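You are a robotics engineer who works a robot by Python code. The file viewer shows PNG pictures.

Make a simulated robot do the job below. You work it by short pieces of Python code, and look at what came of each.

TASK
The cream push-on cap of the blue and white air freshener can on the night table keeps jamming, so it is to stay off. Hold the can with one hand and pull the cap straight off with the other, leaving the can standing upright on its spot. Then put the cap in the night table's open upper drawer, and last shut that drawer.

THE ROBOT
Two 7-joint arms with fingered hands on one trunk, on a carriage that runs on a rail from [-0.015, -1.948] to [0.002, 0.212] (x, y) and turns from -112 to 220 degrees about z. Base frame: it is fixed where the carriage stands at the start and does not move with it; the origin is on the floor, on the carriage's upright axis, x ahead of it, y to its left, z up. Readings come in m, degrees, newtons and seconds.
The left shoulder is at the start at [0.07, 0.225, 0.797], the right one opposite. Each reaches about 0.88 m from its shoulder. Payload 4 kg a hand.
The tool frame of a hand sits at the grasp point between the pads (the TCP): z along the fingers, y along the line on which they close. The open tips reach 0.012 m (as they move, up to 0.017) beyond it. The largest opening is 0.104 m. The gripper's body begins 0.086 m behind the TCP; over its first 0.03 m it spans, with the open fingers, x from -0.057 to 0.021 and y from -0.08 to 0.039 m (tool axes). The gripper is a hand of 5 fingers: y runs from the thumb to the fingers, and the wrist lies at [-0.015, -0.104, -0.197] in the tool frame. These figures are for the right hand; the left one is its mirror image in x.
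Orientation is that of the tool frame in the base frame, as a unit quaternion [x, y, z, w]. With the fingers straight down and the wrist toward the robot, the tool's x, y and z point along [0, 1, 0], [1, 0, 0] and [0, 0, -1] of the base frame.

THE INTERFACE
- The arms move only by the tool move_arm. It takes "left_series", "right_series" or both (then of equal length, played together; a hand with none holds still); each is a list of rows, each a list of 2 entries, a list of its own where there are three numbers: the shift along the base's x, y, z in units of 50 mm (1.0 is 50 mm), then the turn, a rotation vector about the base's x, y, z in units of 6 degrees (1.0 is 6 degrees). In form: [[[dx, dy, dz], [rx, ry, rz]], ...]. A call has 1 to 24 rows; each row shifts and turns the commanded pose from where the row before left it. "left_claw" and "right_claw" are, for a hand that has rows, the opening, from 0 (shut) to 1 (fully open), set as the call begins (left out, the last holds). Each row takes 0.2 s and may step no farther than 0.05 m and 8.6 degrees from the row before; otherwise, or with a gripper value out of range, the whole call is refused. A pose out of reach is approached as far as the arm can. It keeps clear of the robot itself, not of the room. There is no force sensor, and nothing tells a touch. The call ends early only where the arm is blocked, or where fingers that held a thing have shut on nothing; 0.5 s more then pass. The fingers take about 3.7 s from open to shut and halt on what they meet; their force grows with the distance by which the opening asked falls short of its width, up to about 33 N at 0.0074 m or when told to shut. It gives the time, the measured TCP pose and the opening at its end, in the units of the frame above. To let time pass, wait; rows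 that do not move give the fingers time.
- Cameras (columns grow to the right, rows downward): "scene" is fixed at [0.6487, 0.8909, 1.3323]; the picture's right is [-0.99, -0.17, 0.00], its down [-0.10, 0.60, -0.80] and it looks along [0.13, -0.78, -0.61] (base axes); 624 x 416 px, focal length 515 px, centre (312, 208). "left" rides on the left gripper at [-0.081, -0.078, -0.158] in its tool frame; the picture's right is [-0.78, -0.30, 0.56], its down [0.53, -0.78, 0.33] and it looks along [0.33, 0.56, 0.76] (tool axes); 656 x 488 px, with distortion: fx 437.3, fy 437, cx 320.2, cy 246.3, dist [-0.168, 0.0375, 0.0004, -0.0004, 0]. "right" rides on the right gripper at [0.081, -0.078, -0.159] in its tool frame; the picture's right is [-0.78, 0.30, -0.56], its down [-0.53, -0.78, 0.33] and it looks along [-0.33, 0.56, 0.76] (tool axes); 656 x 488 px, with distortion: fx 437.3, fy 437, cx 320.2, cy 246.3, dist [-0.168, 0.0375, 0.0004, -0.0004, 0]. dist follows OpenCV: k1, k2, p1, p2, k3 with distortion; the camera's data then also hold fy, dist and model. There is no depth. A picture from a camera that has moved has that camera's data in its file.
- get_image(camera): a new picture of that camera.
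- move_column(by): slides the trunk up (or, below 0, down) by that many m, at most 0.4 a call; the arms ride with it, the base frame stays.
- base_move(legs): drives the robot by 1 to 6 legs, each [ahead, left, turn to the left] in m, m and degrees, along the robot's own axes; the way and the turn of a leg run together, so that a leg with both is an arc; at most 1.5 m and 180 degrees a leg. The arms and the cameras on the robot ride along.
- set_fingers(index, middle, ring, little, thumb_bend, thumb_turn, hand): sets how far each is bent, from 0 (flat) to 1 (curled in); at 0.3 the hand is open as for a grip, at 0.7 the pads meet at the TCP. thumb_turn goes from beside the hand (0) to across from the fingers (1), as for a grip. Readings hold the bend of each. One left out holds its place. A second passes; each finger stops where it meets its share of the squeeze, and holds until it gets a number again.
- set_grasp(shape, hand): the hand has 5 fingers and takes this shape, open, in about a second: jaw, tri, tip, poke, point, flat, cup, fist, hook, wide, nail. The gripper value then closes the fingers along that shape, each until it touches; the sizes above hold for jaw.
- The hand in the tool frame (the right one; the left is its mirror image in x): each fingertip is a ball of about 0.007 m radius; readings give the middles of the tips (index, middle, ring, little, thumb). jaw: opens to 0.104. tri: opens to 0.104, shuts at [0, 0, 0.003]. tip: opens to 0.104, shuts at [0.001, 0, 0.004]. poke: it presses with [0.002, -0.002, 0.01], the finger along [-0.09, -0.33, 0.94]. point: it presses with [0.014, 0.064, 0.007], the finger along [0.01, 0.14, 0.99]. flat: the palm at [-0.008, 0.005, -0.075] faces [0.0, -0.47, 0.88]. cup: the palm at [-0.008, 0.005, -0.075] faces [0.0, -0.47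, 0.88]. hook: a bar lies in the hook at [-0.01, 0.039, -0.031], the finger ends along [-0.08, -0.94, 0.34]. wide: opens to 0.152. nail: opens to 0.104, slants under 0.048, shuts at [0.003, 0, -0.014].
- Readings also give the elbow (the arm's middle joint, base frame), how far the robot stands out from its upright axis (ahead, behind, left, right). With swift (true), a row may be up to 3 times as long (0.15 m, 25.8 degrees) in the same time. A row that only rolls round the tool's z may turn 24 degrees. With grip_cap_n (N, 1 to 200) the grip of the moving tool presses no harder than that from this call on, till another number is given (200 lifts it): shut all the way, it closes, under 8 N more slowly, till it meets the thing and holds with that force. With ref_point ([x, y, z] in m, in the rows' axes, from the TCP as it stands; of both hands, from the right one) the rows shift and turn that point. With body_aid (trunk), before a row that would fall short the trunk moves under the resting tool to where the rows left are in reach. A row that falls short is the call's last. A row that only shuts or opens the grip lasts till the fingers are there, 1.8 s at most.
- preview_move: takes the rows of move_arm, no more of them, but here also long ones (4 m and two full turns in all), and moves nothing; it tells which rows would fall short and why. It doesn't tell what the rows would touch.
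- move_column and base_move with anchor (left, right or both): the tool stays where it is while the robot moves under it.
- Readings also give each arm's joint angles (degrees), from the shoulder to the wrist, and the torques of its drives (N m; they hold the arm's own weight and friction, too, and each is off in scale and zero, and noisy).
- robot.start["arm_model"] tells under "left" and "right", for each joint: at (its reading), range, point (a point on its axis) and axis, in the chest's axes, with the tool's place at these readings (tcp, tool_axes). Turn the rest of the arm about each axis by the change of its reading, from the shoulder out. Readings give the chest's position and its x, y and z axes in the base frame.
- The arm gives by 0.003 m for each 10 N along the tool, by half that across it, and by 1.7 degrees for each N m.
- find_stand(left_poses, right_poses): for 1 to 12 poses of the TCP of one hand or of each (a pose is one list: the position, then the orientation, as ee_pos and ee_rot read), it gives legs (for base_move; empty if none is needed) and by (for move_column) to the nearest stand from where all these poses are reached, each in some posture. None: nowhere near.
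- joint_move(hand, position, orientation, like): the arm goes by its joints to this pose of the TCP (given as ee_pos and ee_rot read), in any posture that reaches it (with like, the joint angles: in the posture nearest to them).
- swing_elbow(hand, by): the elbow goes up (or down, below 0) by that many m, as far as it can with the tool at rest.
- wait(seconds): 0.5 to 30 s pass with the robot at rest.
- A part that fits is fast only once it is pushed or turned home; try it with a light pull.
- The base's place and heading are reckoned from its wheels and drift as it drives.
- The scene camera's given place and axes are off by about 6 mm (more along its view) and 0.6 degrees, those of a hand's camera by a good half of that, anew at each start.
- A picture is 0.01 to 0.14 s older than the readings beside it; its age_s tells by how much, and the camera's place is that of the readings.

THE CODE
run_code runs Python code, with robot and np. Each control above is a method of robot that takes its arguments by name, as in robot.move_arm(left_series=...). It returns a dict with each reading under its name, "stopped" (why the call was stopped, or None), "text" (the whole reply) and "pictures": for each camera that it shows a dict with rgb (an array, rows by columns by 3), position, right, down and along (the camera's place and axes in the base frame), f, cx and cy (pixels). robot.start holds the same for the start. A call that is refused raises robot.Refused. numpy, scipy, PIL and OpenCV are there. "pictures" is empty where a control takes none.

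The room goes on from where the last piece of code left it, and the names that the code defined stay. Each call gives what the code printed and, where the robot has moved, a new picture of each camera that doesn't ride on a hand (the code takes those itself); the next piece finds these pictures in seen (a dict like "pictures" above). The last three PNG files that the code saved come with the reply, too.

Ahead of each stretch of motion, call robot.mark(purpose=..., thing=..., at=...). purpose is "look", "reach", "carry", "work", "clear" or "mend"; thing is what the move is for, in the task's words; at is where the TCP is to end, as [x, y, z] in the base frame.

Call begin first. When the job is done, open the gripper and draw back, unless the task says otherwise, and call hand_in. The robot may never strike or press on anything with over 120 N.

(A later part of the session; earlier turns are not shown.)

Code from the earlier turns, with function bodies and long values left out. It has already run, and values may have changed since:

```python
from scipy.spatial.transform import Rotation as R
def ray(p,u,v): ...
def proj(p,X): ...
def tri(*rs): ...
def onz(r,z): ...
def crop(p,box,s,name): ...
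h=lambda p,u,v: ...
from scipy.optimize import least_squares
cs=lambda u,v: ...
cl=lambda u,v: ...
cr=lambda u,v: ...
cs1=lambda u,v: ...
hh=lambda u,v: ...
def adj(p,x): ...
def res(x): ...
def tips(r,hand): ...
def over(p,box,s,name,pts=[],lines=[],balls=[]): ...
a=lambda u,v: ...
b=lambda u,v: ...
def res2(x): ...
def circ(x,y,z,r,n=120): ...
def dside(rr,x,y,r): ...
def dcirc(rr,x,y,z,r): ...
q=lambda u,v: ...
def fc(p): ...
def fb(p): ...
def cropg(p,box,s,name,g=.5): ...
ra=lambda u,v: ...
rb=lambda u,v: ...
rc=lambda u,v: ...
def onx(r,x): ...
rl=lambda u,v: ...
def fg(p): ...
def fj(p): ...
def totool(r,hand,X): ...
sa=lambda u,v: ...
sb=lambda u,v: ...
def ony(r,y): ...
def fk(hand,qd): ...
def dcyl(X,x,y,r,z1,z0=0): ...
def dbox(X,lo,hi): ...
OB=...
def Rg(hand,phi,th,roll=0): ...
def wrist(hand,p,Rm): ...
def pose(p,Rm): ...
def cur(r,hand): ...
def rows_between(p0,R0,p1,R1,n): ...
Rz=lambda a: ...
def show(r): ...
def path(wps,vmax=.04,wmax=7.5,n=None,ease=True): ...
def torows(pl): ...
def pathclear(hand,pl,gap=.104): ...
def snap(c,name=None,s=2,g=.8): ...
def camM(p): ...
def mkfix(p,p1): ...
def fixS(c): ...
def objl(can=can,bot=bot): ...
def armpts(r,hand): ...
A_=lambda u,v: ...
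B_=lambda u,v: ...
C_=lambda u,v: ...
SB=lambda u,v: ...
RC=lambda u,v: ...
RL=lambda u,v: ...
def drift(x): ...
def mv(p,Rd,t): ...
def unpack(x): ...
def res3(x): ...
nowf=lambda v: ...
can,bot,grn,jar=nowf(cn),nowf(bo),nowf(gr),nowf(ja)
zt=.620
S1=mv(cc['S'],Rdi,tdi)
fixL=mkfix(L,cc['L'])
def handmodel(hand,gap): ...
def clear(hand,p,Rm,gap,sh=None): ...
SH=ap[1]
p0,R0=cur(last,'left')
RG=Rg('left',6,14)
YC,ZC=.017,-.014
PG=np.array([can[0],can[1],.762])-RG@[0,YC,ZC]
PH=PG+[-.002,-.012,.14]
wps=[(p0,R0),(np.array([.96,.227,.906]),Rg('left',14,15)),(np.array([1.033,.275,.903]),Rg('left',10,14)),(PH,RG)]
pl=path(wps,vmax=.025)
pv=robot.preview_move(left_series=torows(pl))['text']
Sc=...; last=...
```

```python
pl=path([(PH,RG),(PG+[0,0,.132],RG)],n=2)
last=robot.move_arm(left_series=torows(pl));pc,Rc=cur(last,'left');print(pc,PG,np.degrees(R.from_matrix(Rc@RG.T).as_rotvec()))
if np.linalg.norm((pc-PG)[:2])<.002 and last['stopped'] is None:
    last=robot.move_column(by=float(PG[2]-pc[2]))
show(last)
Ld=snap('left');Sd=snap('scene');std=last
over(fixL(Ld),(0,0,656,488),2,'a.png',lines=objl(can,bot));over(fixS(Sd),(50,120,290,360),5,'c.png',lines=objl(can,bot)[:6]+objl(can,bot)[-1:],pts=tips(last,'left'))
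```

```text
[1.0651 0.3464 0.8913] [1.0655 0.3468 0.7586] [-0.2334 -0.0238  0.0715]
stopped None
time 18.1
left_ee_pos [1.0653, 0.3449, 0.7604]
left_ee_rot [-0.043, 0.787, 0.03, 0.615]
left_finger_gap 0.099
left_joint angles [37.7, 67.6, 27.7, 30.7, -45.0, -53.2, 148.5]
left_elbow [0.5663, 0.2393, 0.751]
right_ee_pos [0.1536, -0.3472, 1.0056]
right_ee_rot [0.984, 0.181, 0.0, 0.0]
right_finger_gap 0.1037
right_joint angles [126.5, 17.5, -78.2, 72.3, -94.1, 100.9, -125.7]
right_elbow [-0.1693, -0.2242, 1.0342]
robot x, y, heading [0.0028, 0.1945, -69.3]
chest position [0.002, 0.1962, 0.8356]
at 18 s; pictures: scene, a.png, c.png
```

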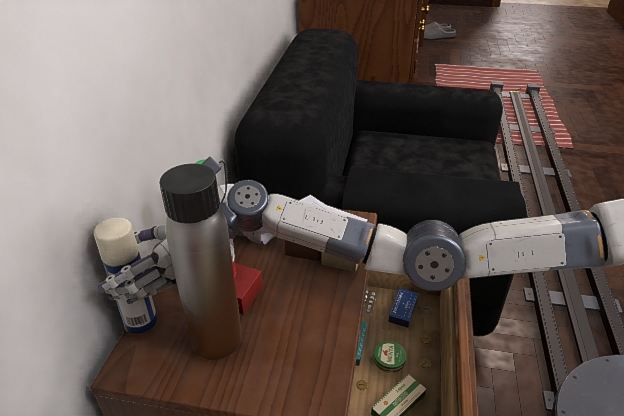

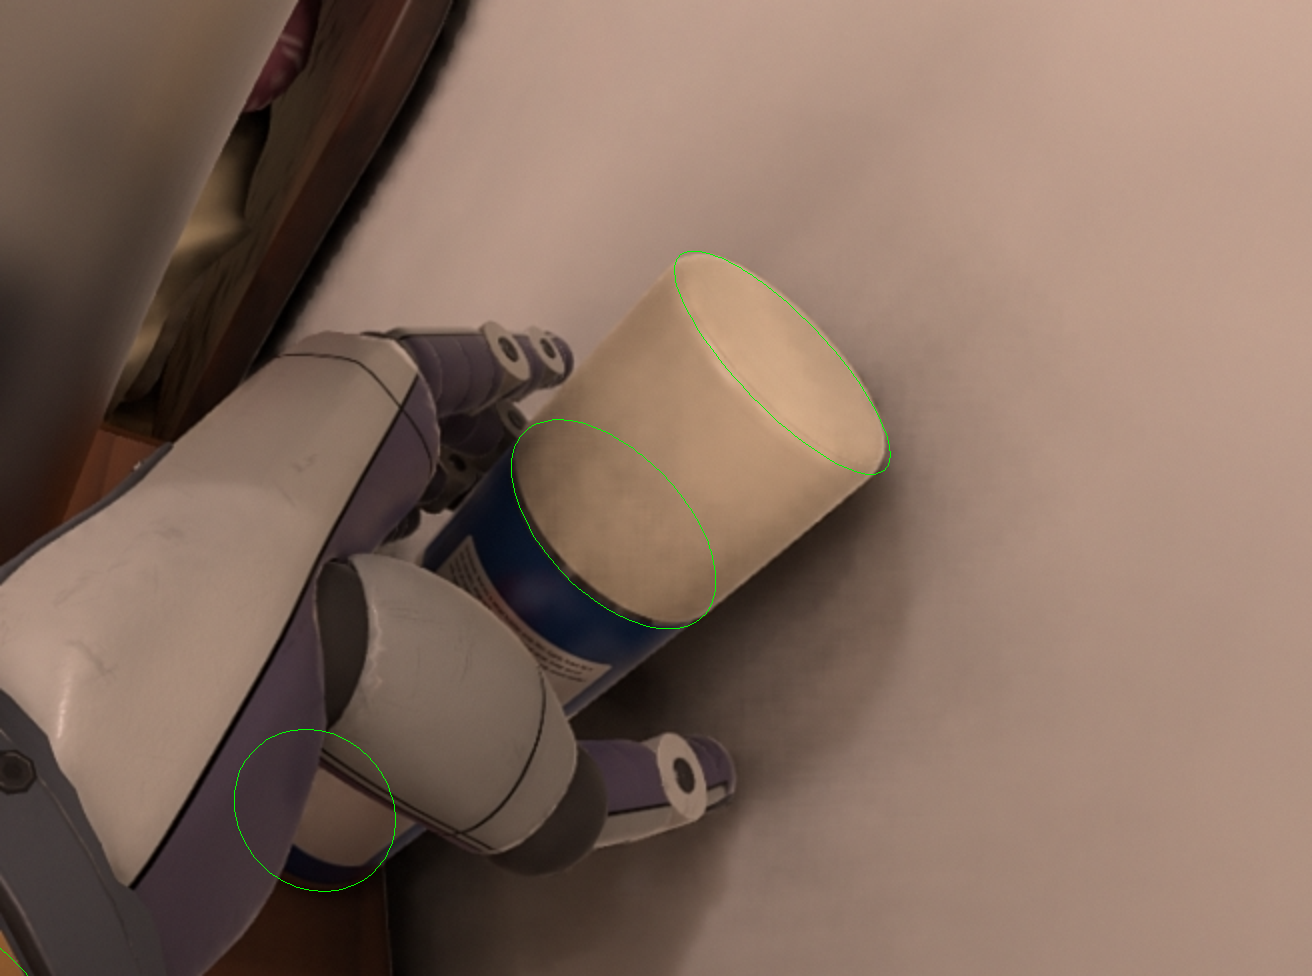

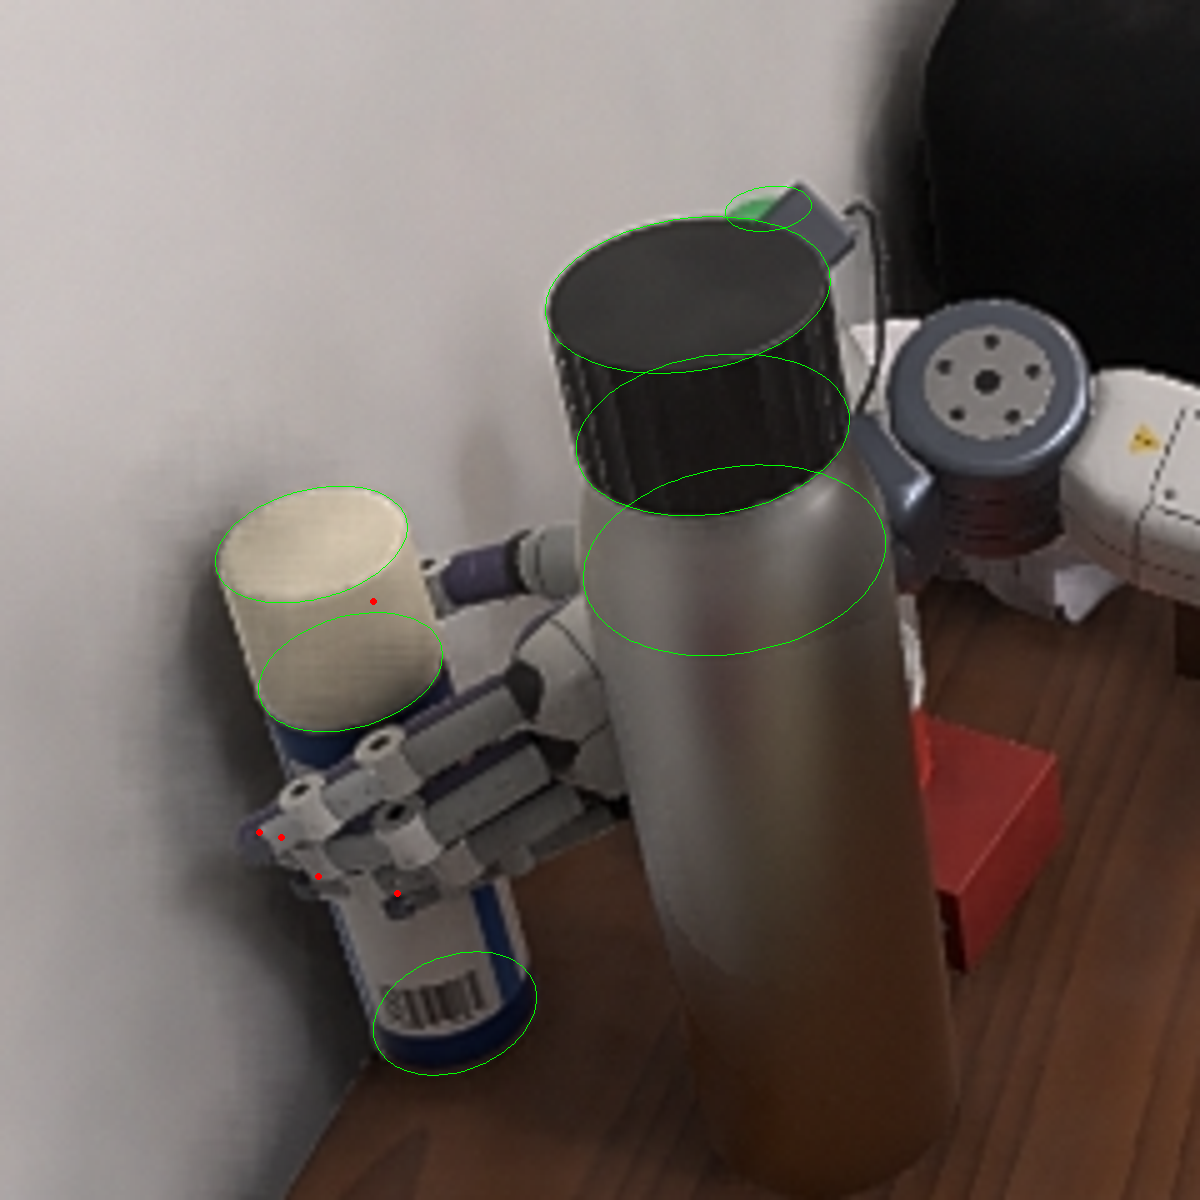

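```python
last=robot.set_fingers(hand='left',thumb_bend=0.61);print(last['left_fingertips'],last['left_bend'])
last=robot.set_fingers(hand='left',index=0.42,middle=0.55,ring=0.52,thumb_bend=0.82);print(last['left_fingertips'],last['left_bend']);print(last['text'][:200])
show(last)
Le=snap('left');Se=snap('scene');ste=last
over(fixL(Le),(0,0,656,488),2,'a.png',lines=objl(can,bot));over(fixS(Se),(50,120,290,360),5,'c.png',lines=objl(can,bot)[:6],pts=tips(last,'left'))
```

```text
[[-0.0098, 0.0795, -0.0085], [0.0117, 0.0591, 0.0047], [0.0285, 0.0605, -0.0001], [0.0437, 0.0568, -0.0188], [-0.0047, -0.0201, 0.0036]] [0.14, 0.3, 0.3, 0.3, 0.62, 0.97]
[[-0.0059, 0.0616, 0.0012], [0.012, 0.033, 0.0041], [0.0274, 0.0308, 0.003], [0.0437, 0.0568, -0.0188], [-0.0103, -0.0074, 0.0015]] [0.28, 0.5, 0.51, 0.3, 0.62, 0.97]
time: 21.2
left_ee_pos: [1.0646, 0.3466, 0.7592]
left_ee_rot: [-0.043, 0.786, 0.03, 0.615]
left_finger_gap: 0.0538
left_shape: fingers
left_bend: [0.28, 0.5, 0.51, 0.3, 0.62, 0.97]
left_fingertips: [[
stopped None
time 21.2
left_ee_pos [1.0646, 0.3466, 0.7592]
left_ee_rot [-0.043, 0.786, 0.03, 0.615]
left_finger_gap 0.0538
left_joint angles [37.0, 67.5, 28.3, 31.2, -44.8, -53.3, 148.5]
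left_elbow [0.5659, 0.2411, 0.7509]
right_ee_pos [0.1541, -0.3471, 1.0057]
right_ee_rot [0.984, 0.181, 0.0, 0.0]
right_finger_gap 0.1037
right_joint angles [126.5, 17.5, -78.2, 72.2, -94.1, 101.0, -125.7]
right_elbow [-0.1693, -0.2242, 1.0342]
robot x, y, heading [0.0028, 0.1945, -69.3]
chest position [0.0015, 0.1952, 0.8356]
at 21 s; pictures: scene, a.png, c.png
```

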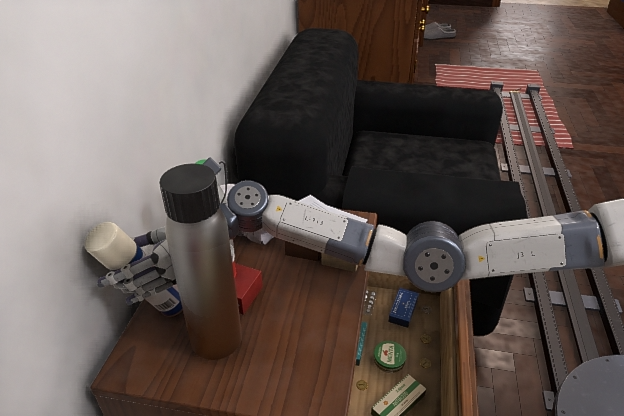

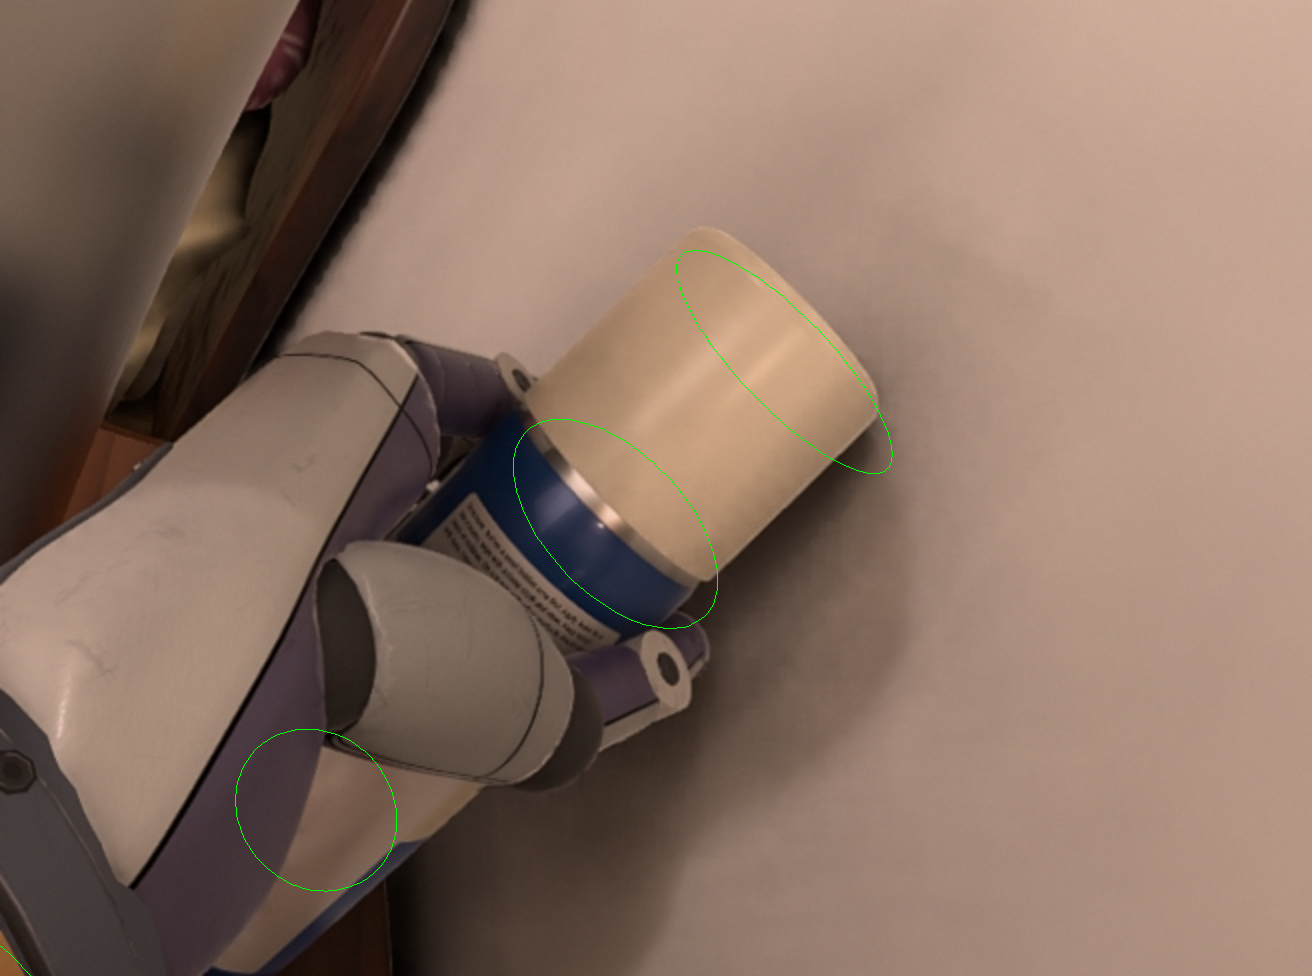

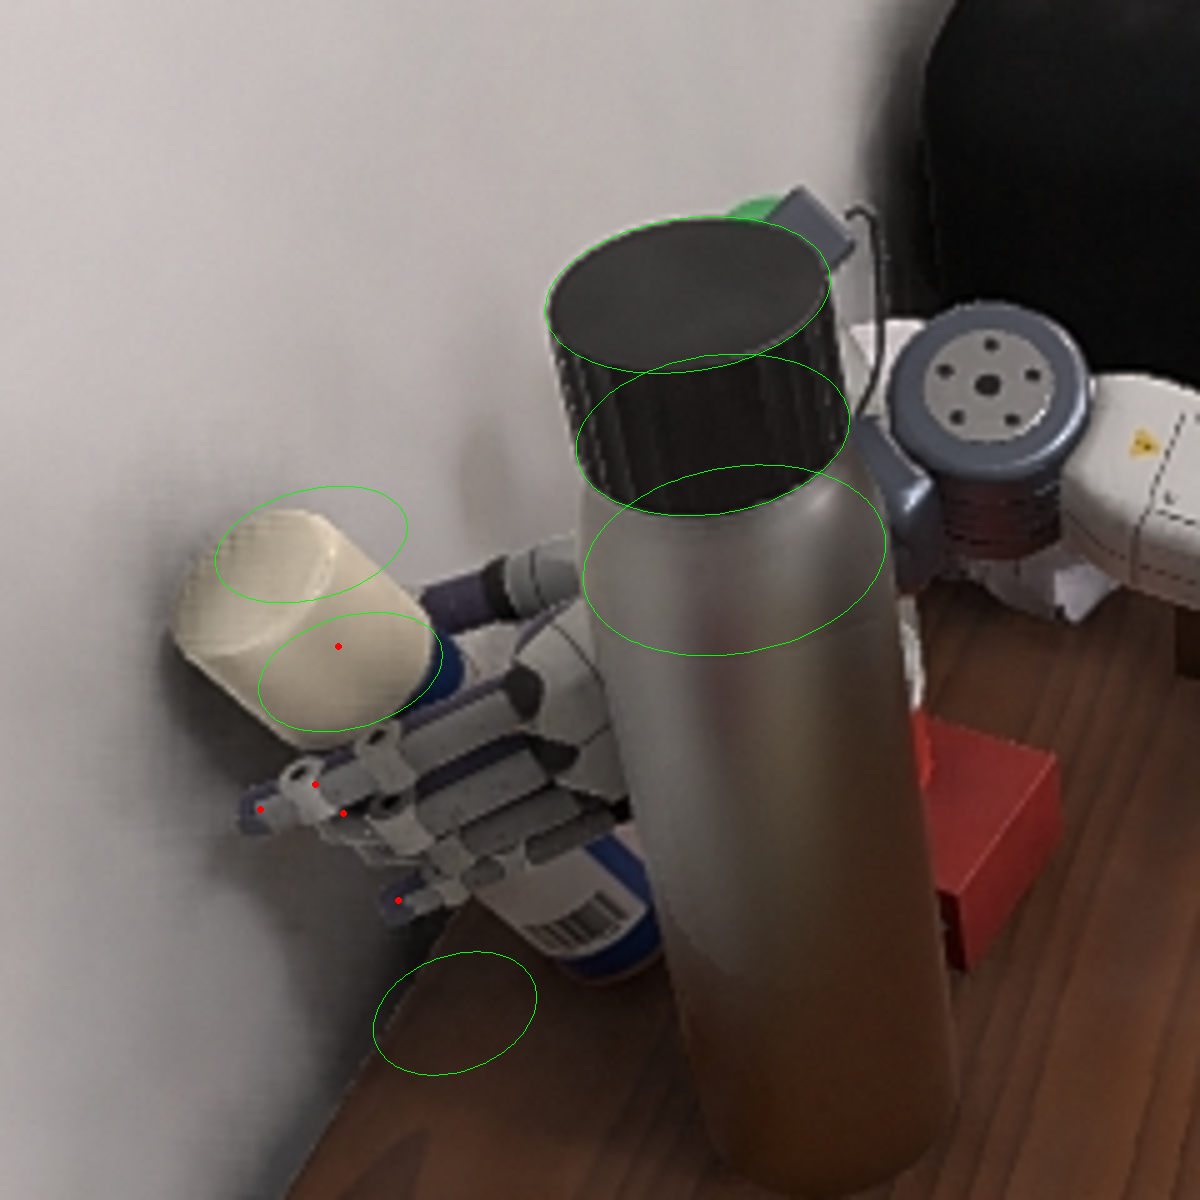

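```python
RC_=.0277;HC=can[4]-zt;HCAP=can[4]-can[3]
def circ3(c,n,r,N=90):
    n=n/np.linalg.norm(n);u=np.cross(n,[1,0,0.01]);u/=np.linalg.norm(u);v=np.cross(n,u);t=np.linspace(0,2*np.pi,N)
    return c+r*(np.outer(np.cos(t),u)+np.outer(np.sin(t),v))
def d_side(rr,c,n,r):
    o,d=rr;m=np.cross(d,n);m/=np.linalg.norm(m);return abs(m@(c-o))-r
def d_circ(rr,c,n,r):
    o,d=rr;X=circ3(c,n,r,1500)-o;return np.linalg.norm(np.cross(X,d),axis=1).min()
def canlines(c,n): return [circ3(c,n,RC_),circ3(c+n*HCAP,n,RC_-.001),circ3(c-n*(HC-HCAP),n,RC_)]
def fitcan(sides,rim,top,base,c0,n0):
    def f(x):
        c=x[:3];n=np.r_[x[3:],1];n/=np.linalg.norm(n)
        return [d_side(r_,c,n,RC_) for r_ in sides]+[d_circ(r_,c,n,RC_) for r_ in rim]+[d_circ(r_,c+n*(HCAP-.0005),n,RC_-.0015) for r_ in top]+[d_circ(r_,c-n*(HC-HCAP),n,RC_-.001) for r_ in base]
    s=least_squares(f,np.r_[c0,n0[0]/n0[2],n0[1]/n0[2]],diff_step=1e-4);n=np.r_[s.x[3:],1];print('rms',np.sqrt(np.mean(s.fun**2)));return s.x[:3],n/np.linalg.norm(n)
FL=fixL(Le);l2=lambda *uv:[ray(FL,*hh(*a_)) for a_ in uv];s5=lambda *uv:[ray(S1,50+a_[0]/5-.5,120+a_[1]/5-.5) for a_ in uv]
c,n=fitcan(l2((560,357),(670,245),(730,565),(860,432),(410,522),(300,950),(420,845))+s5((200,668),(280,735),(345,530),(420,600),(485,905),(555,960)),l2((548,437),(620,515),(685,570))+s5((432,650),(410,700)),l2((745,248),(800,292),(855,357))+s5((235,535),(190,585),(280,511)),s5((600,980),(640,965)),[1.055,.365,.78],np.array([.3,.2,1]))
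print(c,n,np.degrees(np.arccos(n[2])));Lns=canlines(c,n);print('max x',Lns[1][:,0].max(),'min z',Lns[2][:,2].min(),'foot',c-n*(HC-HCAP))
pc,Rc=cur(last,'left');print('tool',Rc.T@(c-pc),Rc.T@n)
for t_ in tips(last,'left'): v=t_-c;print('tip along',v@n,'gap',np.linalg.norm(v-n*(v@n))-RC_-.007, Rc.T@(v-n*(v@n)))
over(FL,(0,0,656,488),2,'a.png',lines=Lns);over(fixS(Se),(50,120,290,360),5,'c.png',lines=Lns)
print(last['left_joint torques'],std['left_joint torques'])
```

```text
rms 0.0009510335560009654
[1.046  0.3666 0.786 ] [0.2656 0.2841 0.9213] 22.884337600868044
max x 1.0855034464147633 min z 0.6262773518890322 foot [1.0031 0.3207 0.637 ]
tool [-0.0222  0.0217 -0.0224] [-0.9663  0.2494  0.063 ]
tip along -0.004337076796319609 gap 0.014246343705334025 [0.0121 0.041  0.0239]
tip along -0.028585887879619222 gap -0.00028991913530611747 [0.0066 0.0184 0.0283]
tip along -0.04408557539613556 gap 0.0006119729121772414 [0.007  0.0201 0.0282]
tip along -0.05472428046453143 gap 0.016239720452500665 [0.013  0.0487 0.0071]
tip along -0.01727744926607138 gap 0.00083874632372308 [-0.0048 -0.0248  0.025 ]
[9.51, 21.31, 0.54, 9.69, -1.24, 1.04, 0.05] [8.05, 18.54, 1.47, 8.29, -0.87, 0.82, 0.0]
at 21 s; pictures: a.png, c.png
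```

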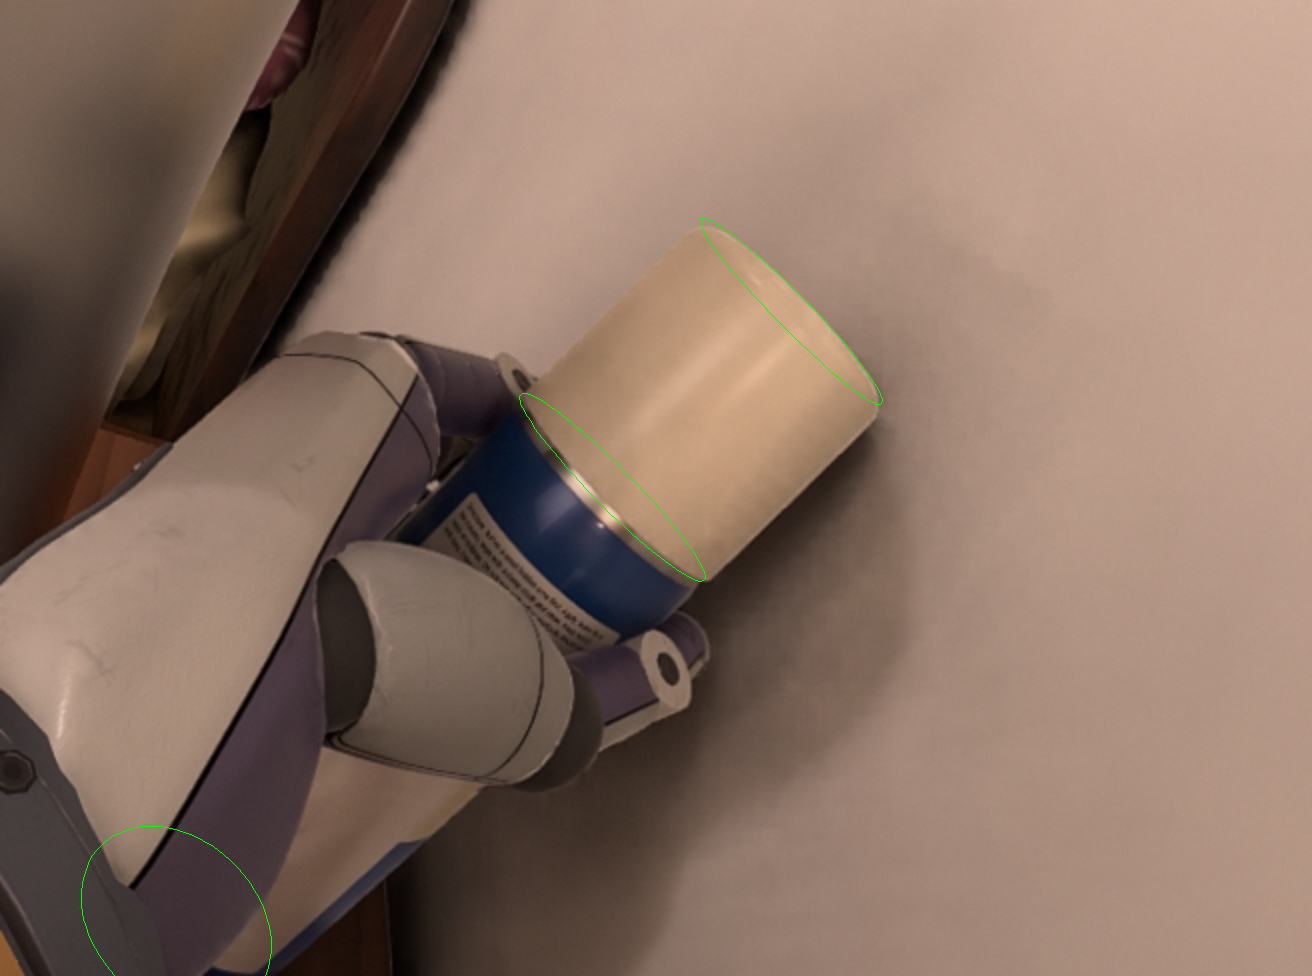

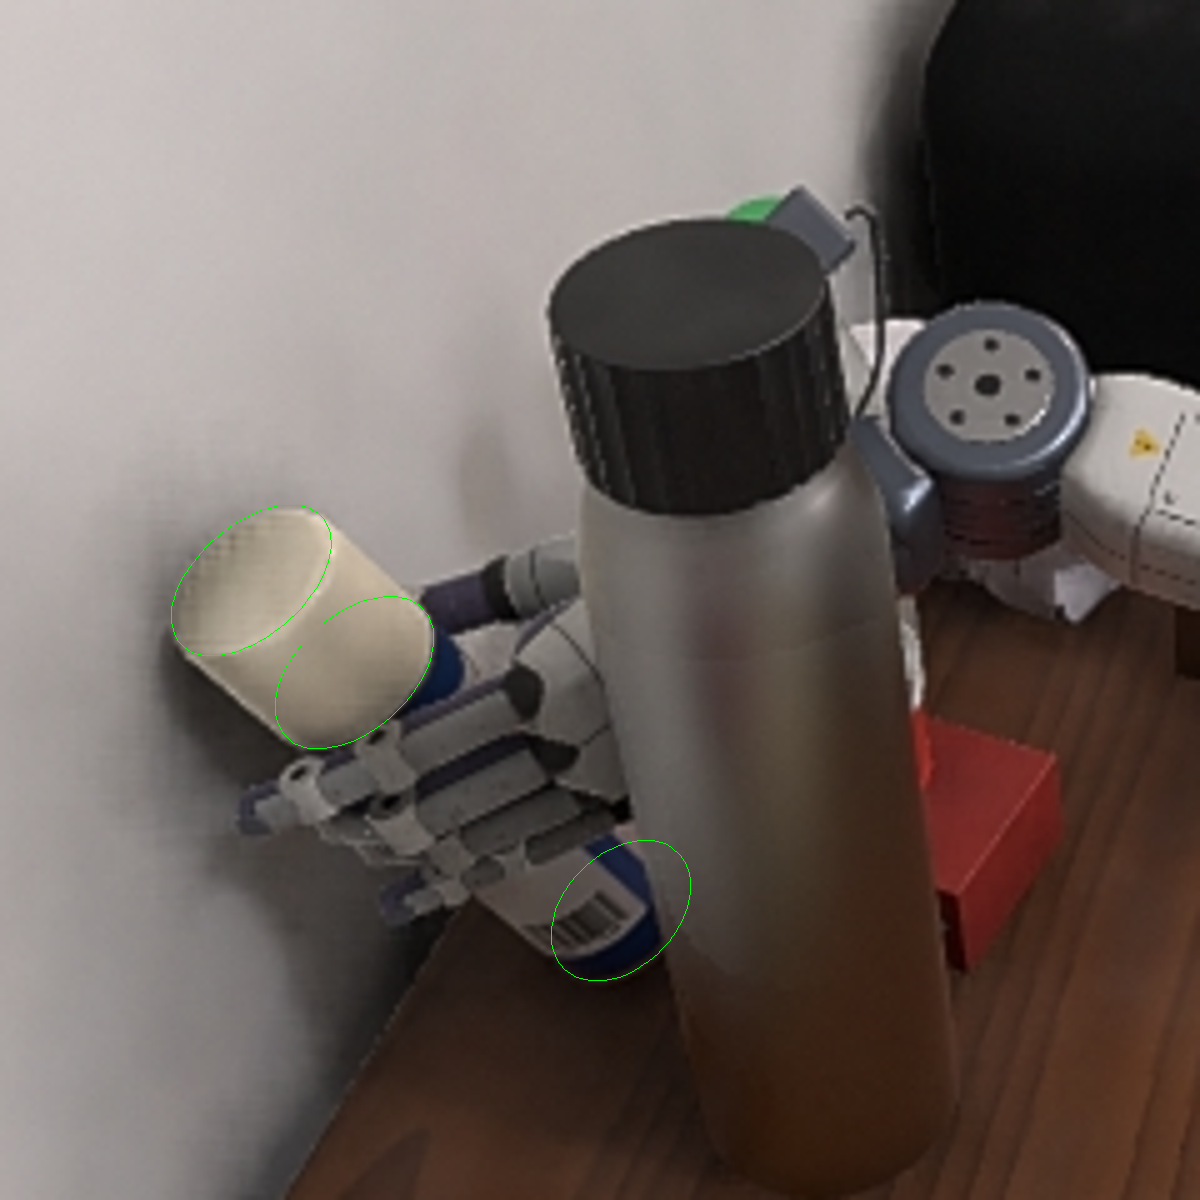

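```python
robot.mark(purpose='mend',thing='air freshener can',at=[float(v) for v in pc])
last=robot.set_fingers(hand='left',middle=0.35,ring=0.32);print(last['left_fingertips'],last['left_bend'],last['left_finger_gap'],last['left_joint torques'])
Le=snap('left');Se=snap('scene')
over(fixL(Le),(0,0,656,488),2,'a.png',lines=objl(can,bot));over(fixS(Se),(50,120,290,360),5,'c.png',lines=objl(can,bot)[:6],pts=tips(last,'left'))
```

```text
[[-0.0056, 0.064, 0.0011], [0.012, 0.0522, 0.0038], [0.0291, 0.0559, 0.0016], [0.0437, 0.0568, -0.0188], [-0.0072, -0.0044, 0.002]] [0.28, 0.35, 0.32, 0.3, 0.76, 0.98] 0.0527 [8.84, 20.26, 0.83, 9.74, -1.1, 0.96, 0.0]
at 23 s; pictures: scene, a.png, c.png
```

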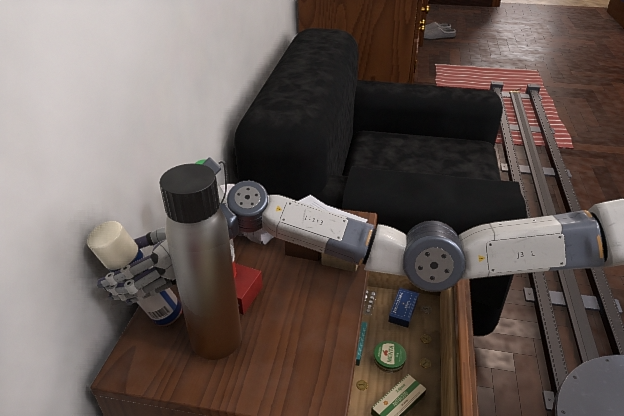

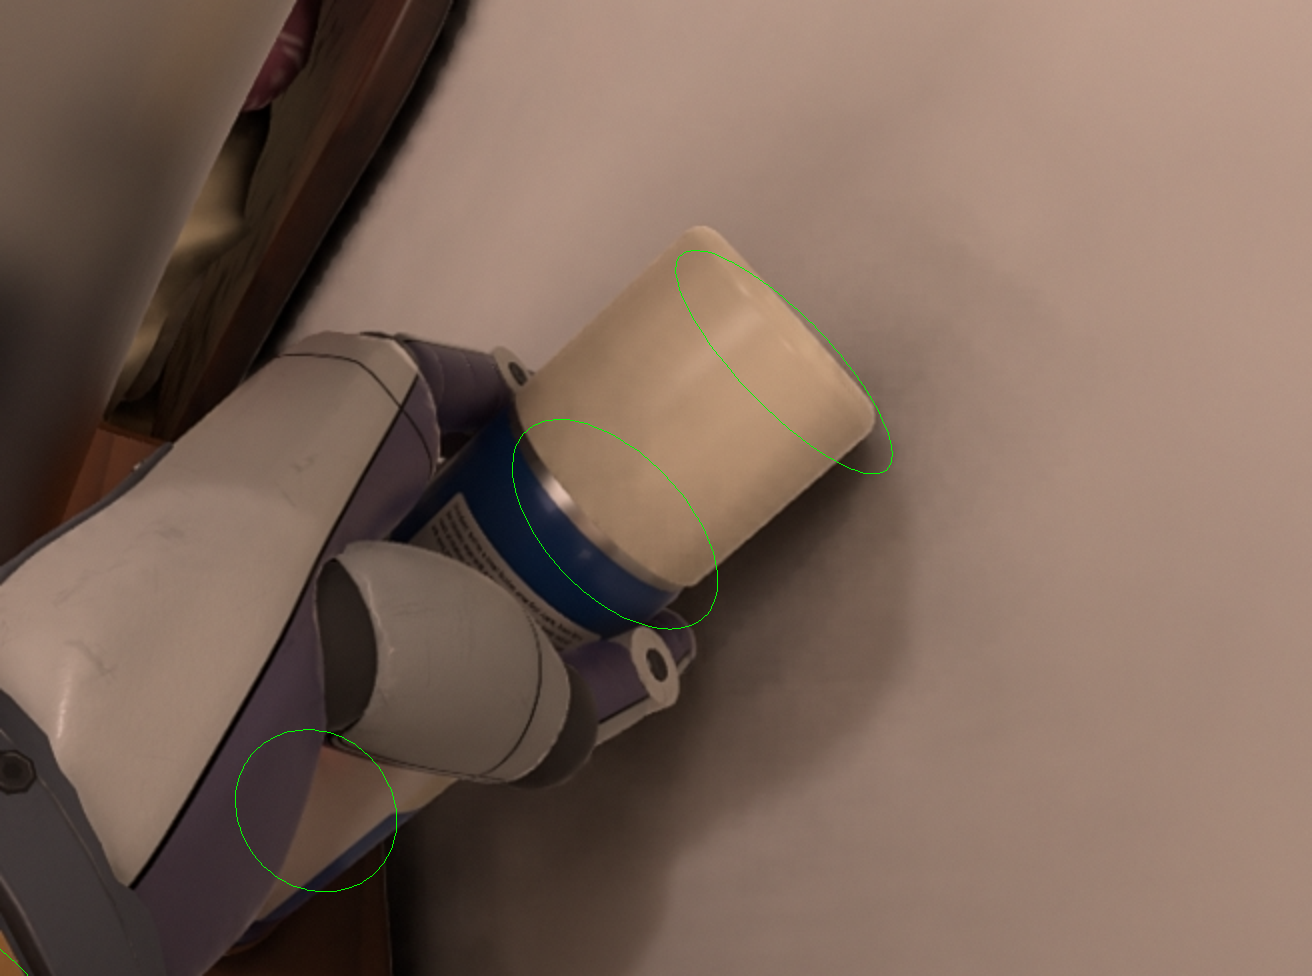

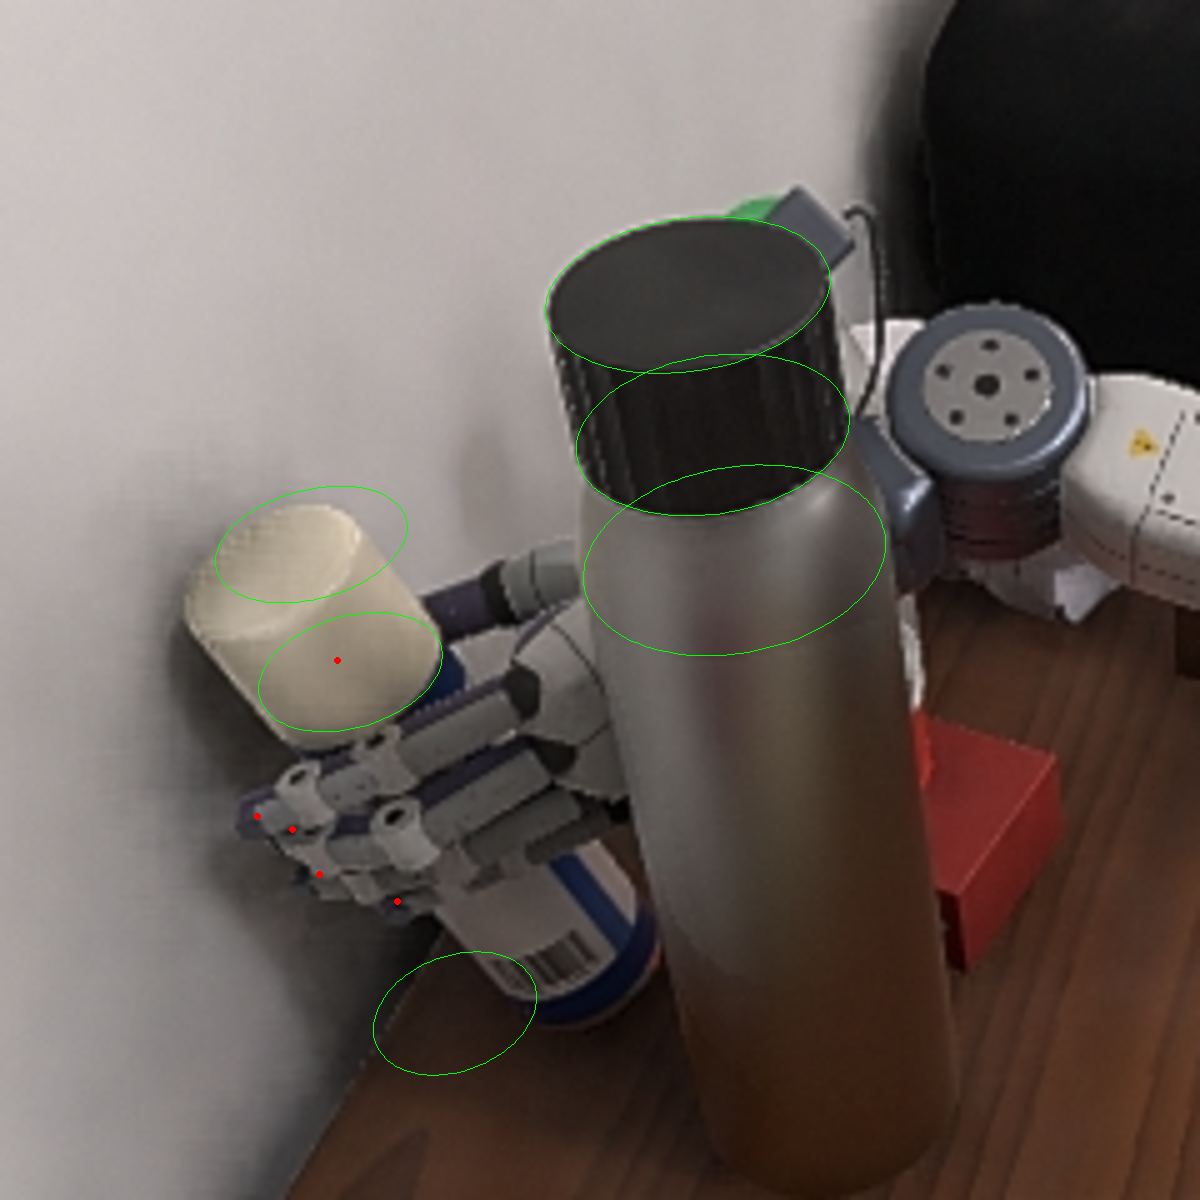

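```python
FL=fixL(Le)
c,n=fitcan(l2((540,372),(670,243),(720,560),(855,443),(410,518),(300,915),(440,795))+s5((205,645),(280,737),(365,532),(425,613),(450,925),(515,1003),(605,850),(645,905)),l2((530,455),(595,530),(660,578))+s5((440,665),(410,708)),l2((745,265),(795,317),(845,372))+s5((250,522),(200,570),(305,504)),s5((570,1028),(620,1005),(655,960)),c,n)
def rep(c,n,r):
    print(c,n,np.degrees(np.arccos(n[2])));Lns=canlines(c,n);print('max x',Lns[1][:,0].max(),'min z',Lns[2][:,2].min(),'foot',c-n*(HC-HCAP))
    pc,Rc=cur(r,'left');print('tool',Rc.T@(c-pc),Rc.T@n)
    for t_ in tips(r,'left'): v=t_-c;print('tip along %.4f gap %.4f'%(v@n,np.linalg.norm(v-n*(v@n))-RC_-.007), Rc.T@(v-n*(v@n)))
rep(c,n,last);Lns=canlines(c,n)
over(FL,(100,100,460,488),3,'a.png',lines=Lns);over(fixS(Se),(70,200,200,350),8,'c.png',lines=Lns)
```

```text
rms 0.0008946332835215045
[1.0453 0.3673 0.7848] [0.2176 0.1783 0.9596] 16.341103519501356
max x 1.082627195180357 min z 0.6217795533159461 foot [1.0101 0.3385 0.6296]
tool [-0.0208  0.0222 -0.023 ] [-0.9888  0.1491 -0.0044]
tip along -0.0089 gap 0.0151 [0.0064 0.0431 0.0241]
tip along -0.0281 gap 0.0089 [0.005  0.0342 0.0267]
tip along -0.0445 gap 0.0128 [0.006  0.0403 0.0244]
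tip along -0.0587 gap 0.0093 [0.0065 0.0433 0.0039]
tip along -0.0176 gap 0.0001 [-0.0037 -0.024   0.0249]
at 23 s; pictures: a.png, c.png
```

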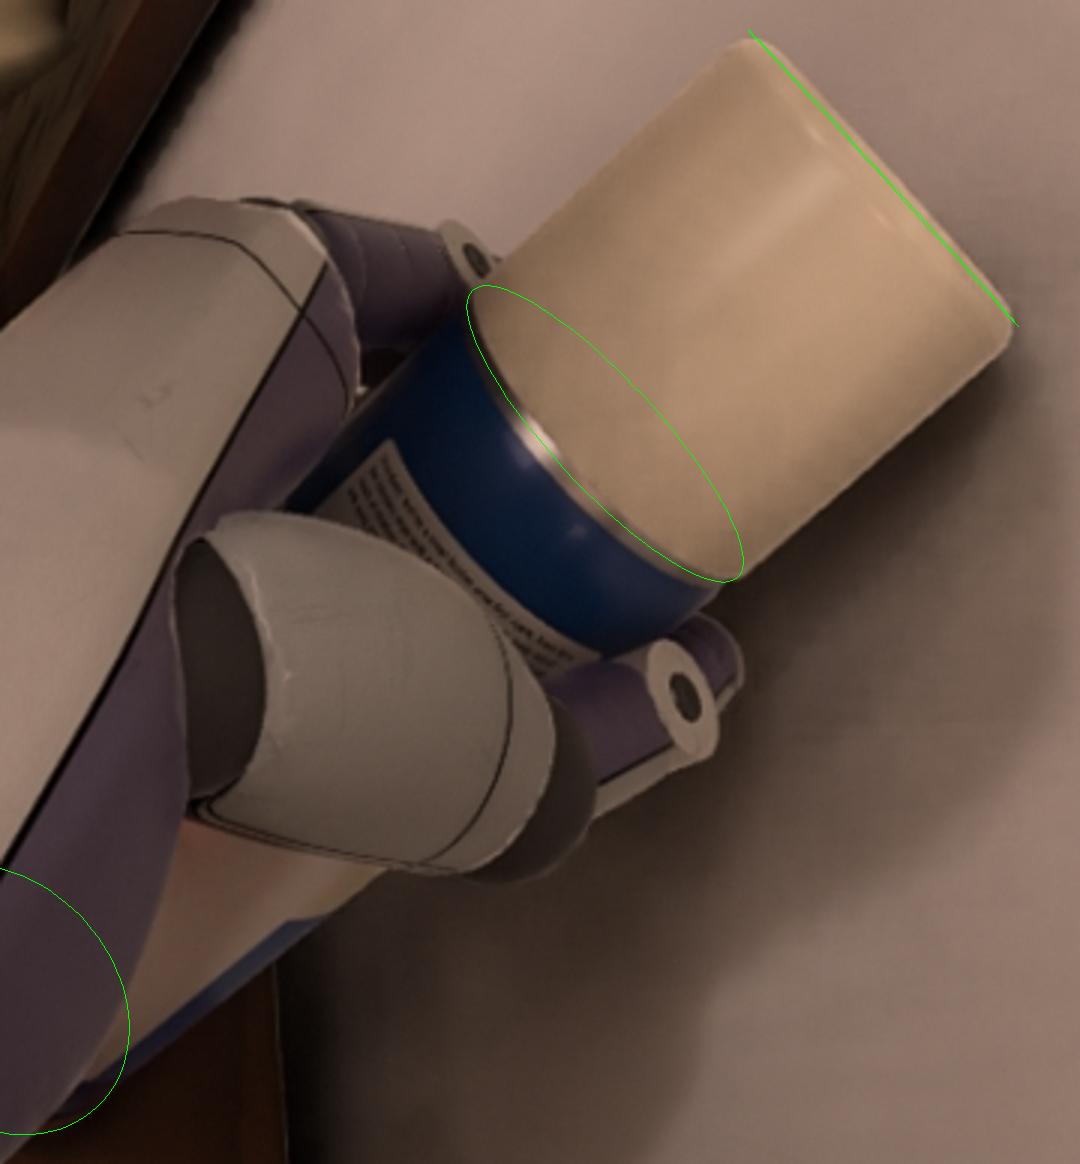

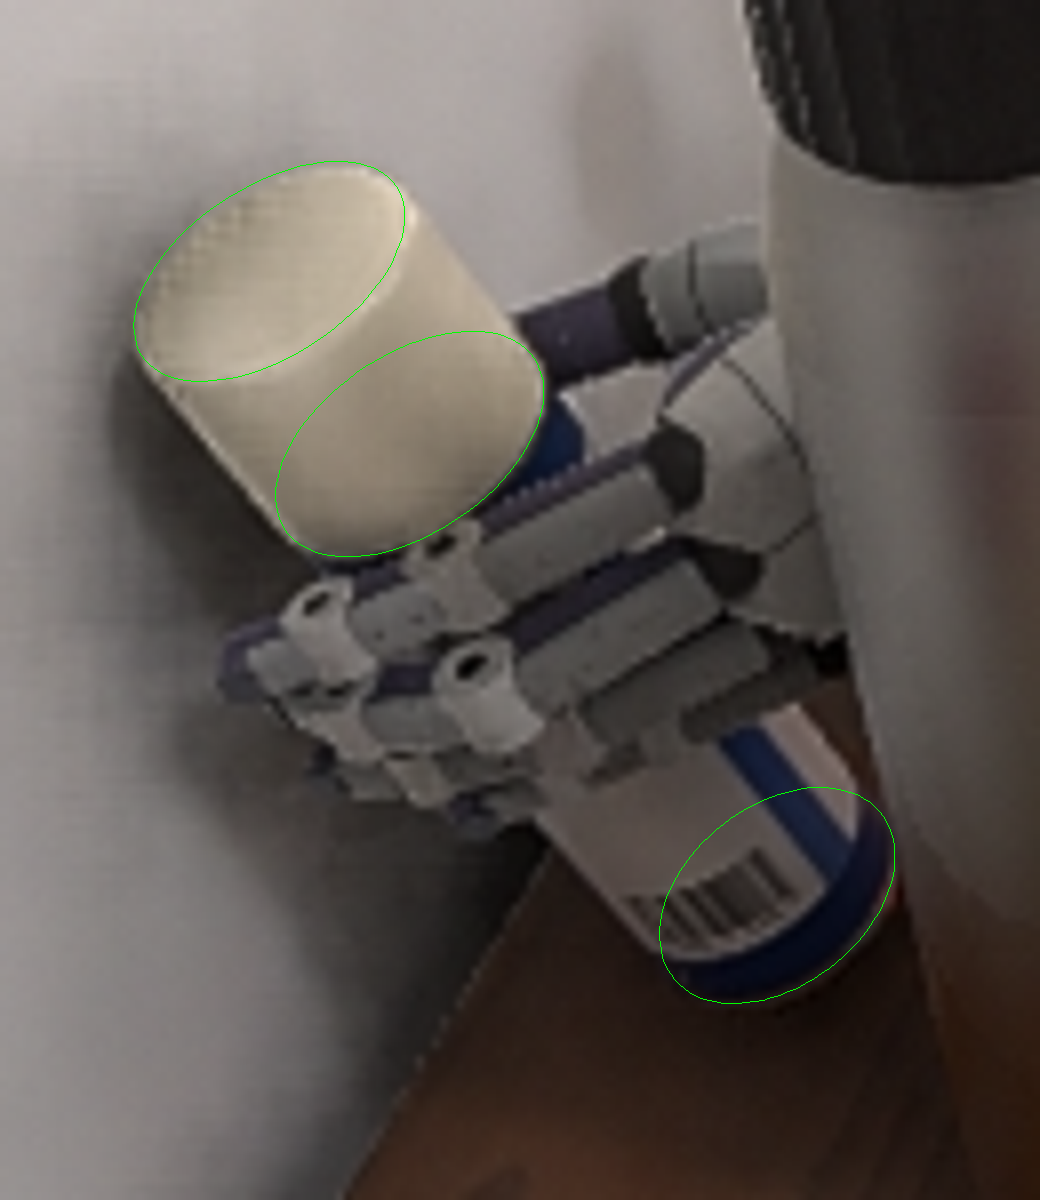

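```python
last=robot.move_column(by=0.012);print(last['left_ee_pos'],last['left_fingertips'],last['left_bend'],last['left_finger_gap'],last['left_joint torques'])
Le=snap('left');Se=snap('scene')
up=np.array([0,0,1.])
Lns=canlines(np.array([1.043,.365,.797]),up)
over(fixL(Le),(0,0,656,488),2,'a.png',lines=Lns);over(fixS(Se),(50,120,290,360),5,'c.png',lines=Lns)
```

```text
[1.0658, 0.3456, 0.7703] [[-0.0056, 0.064, 0.0011], [0.012, 0.0522, 0.0038], [0.0291, 0.0559, 0.0016], [0.0437, 0.0568, -0.0188], [-0.0072, -0.0044, 0.002]] [0.28, 0.35, 0.32, 0.3, 0.76, 0.98] 0.0527 [8.9, 21.43, 1.28, 10.44, -1.14, 0.86, -0.06]
at 23 s; pictures: scene, a.png, c.png
```

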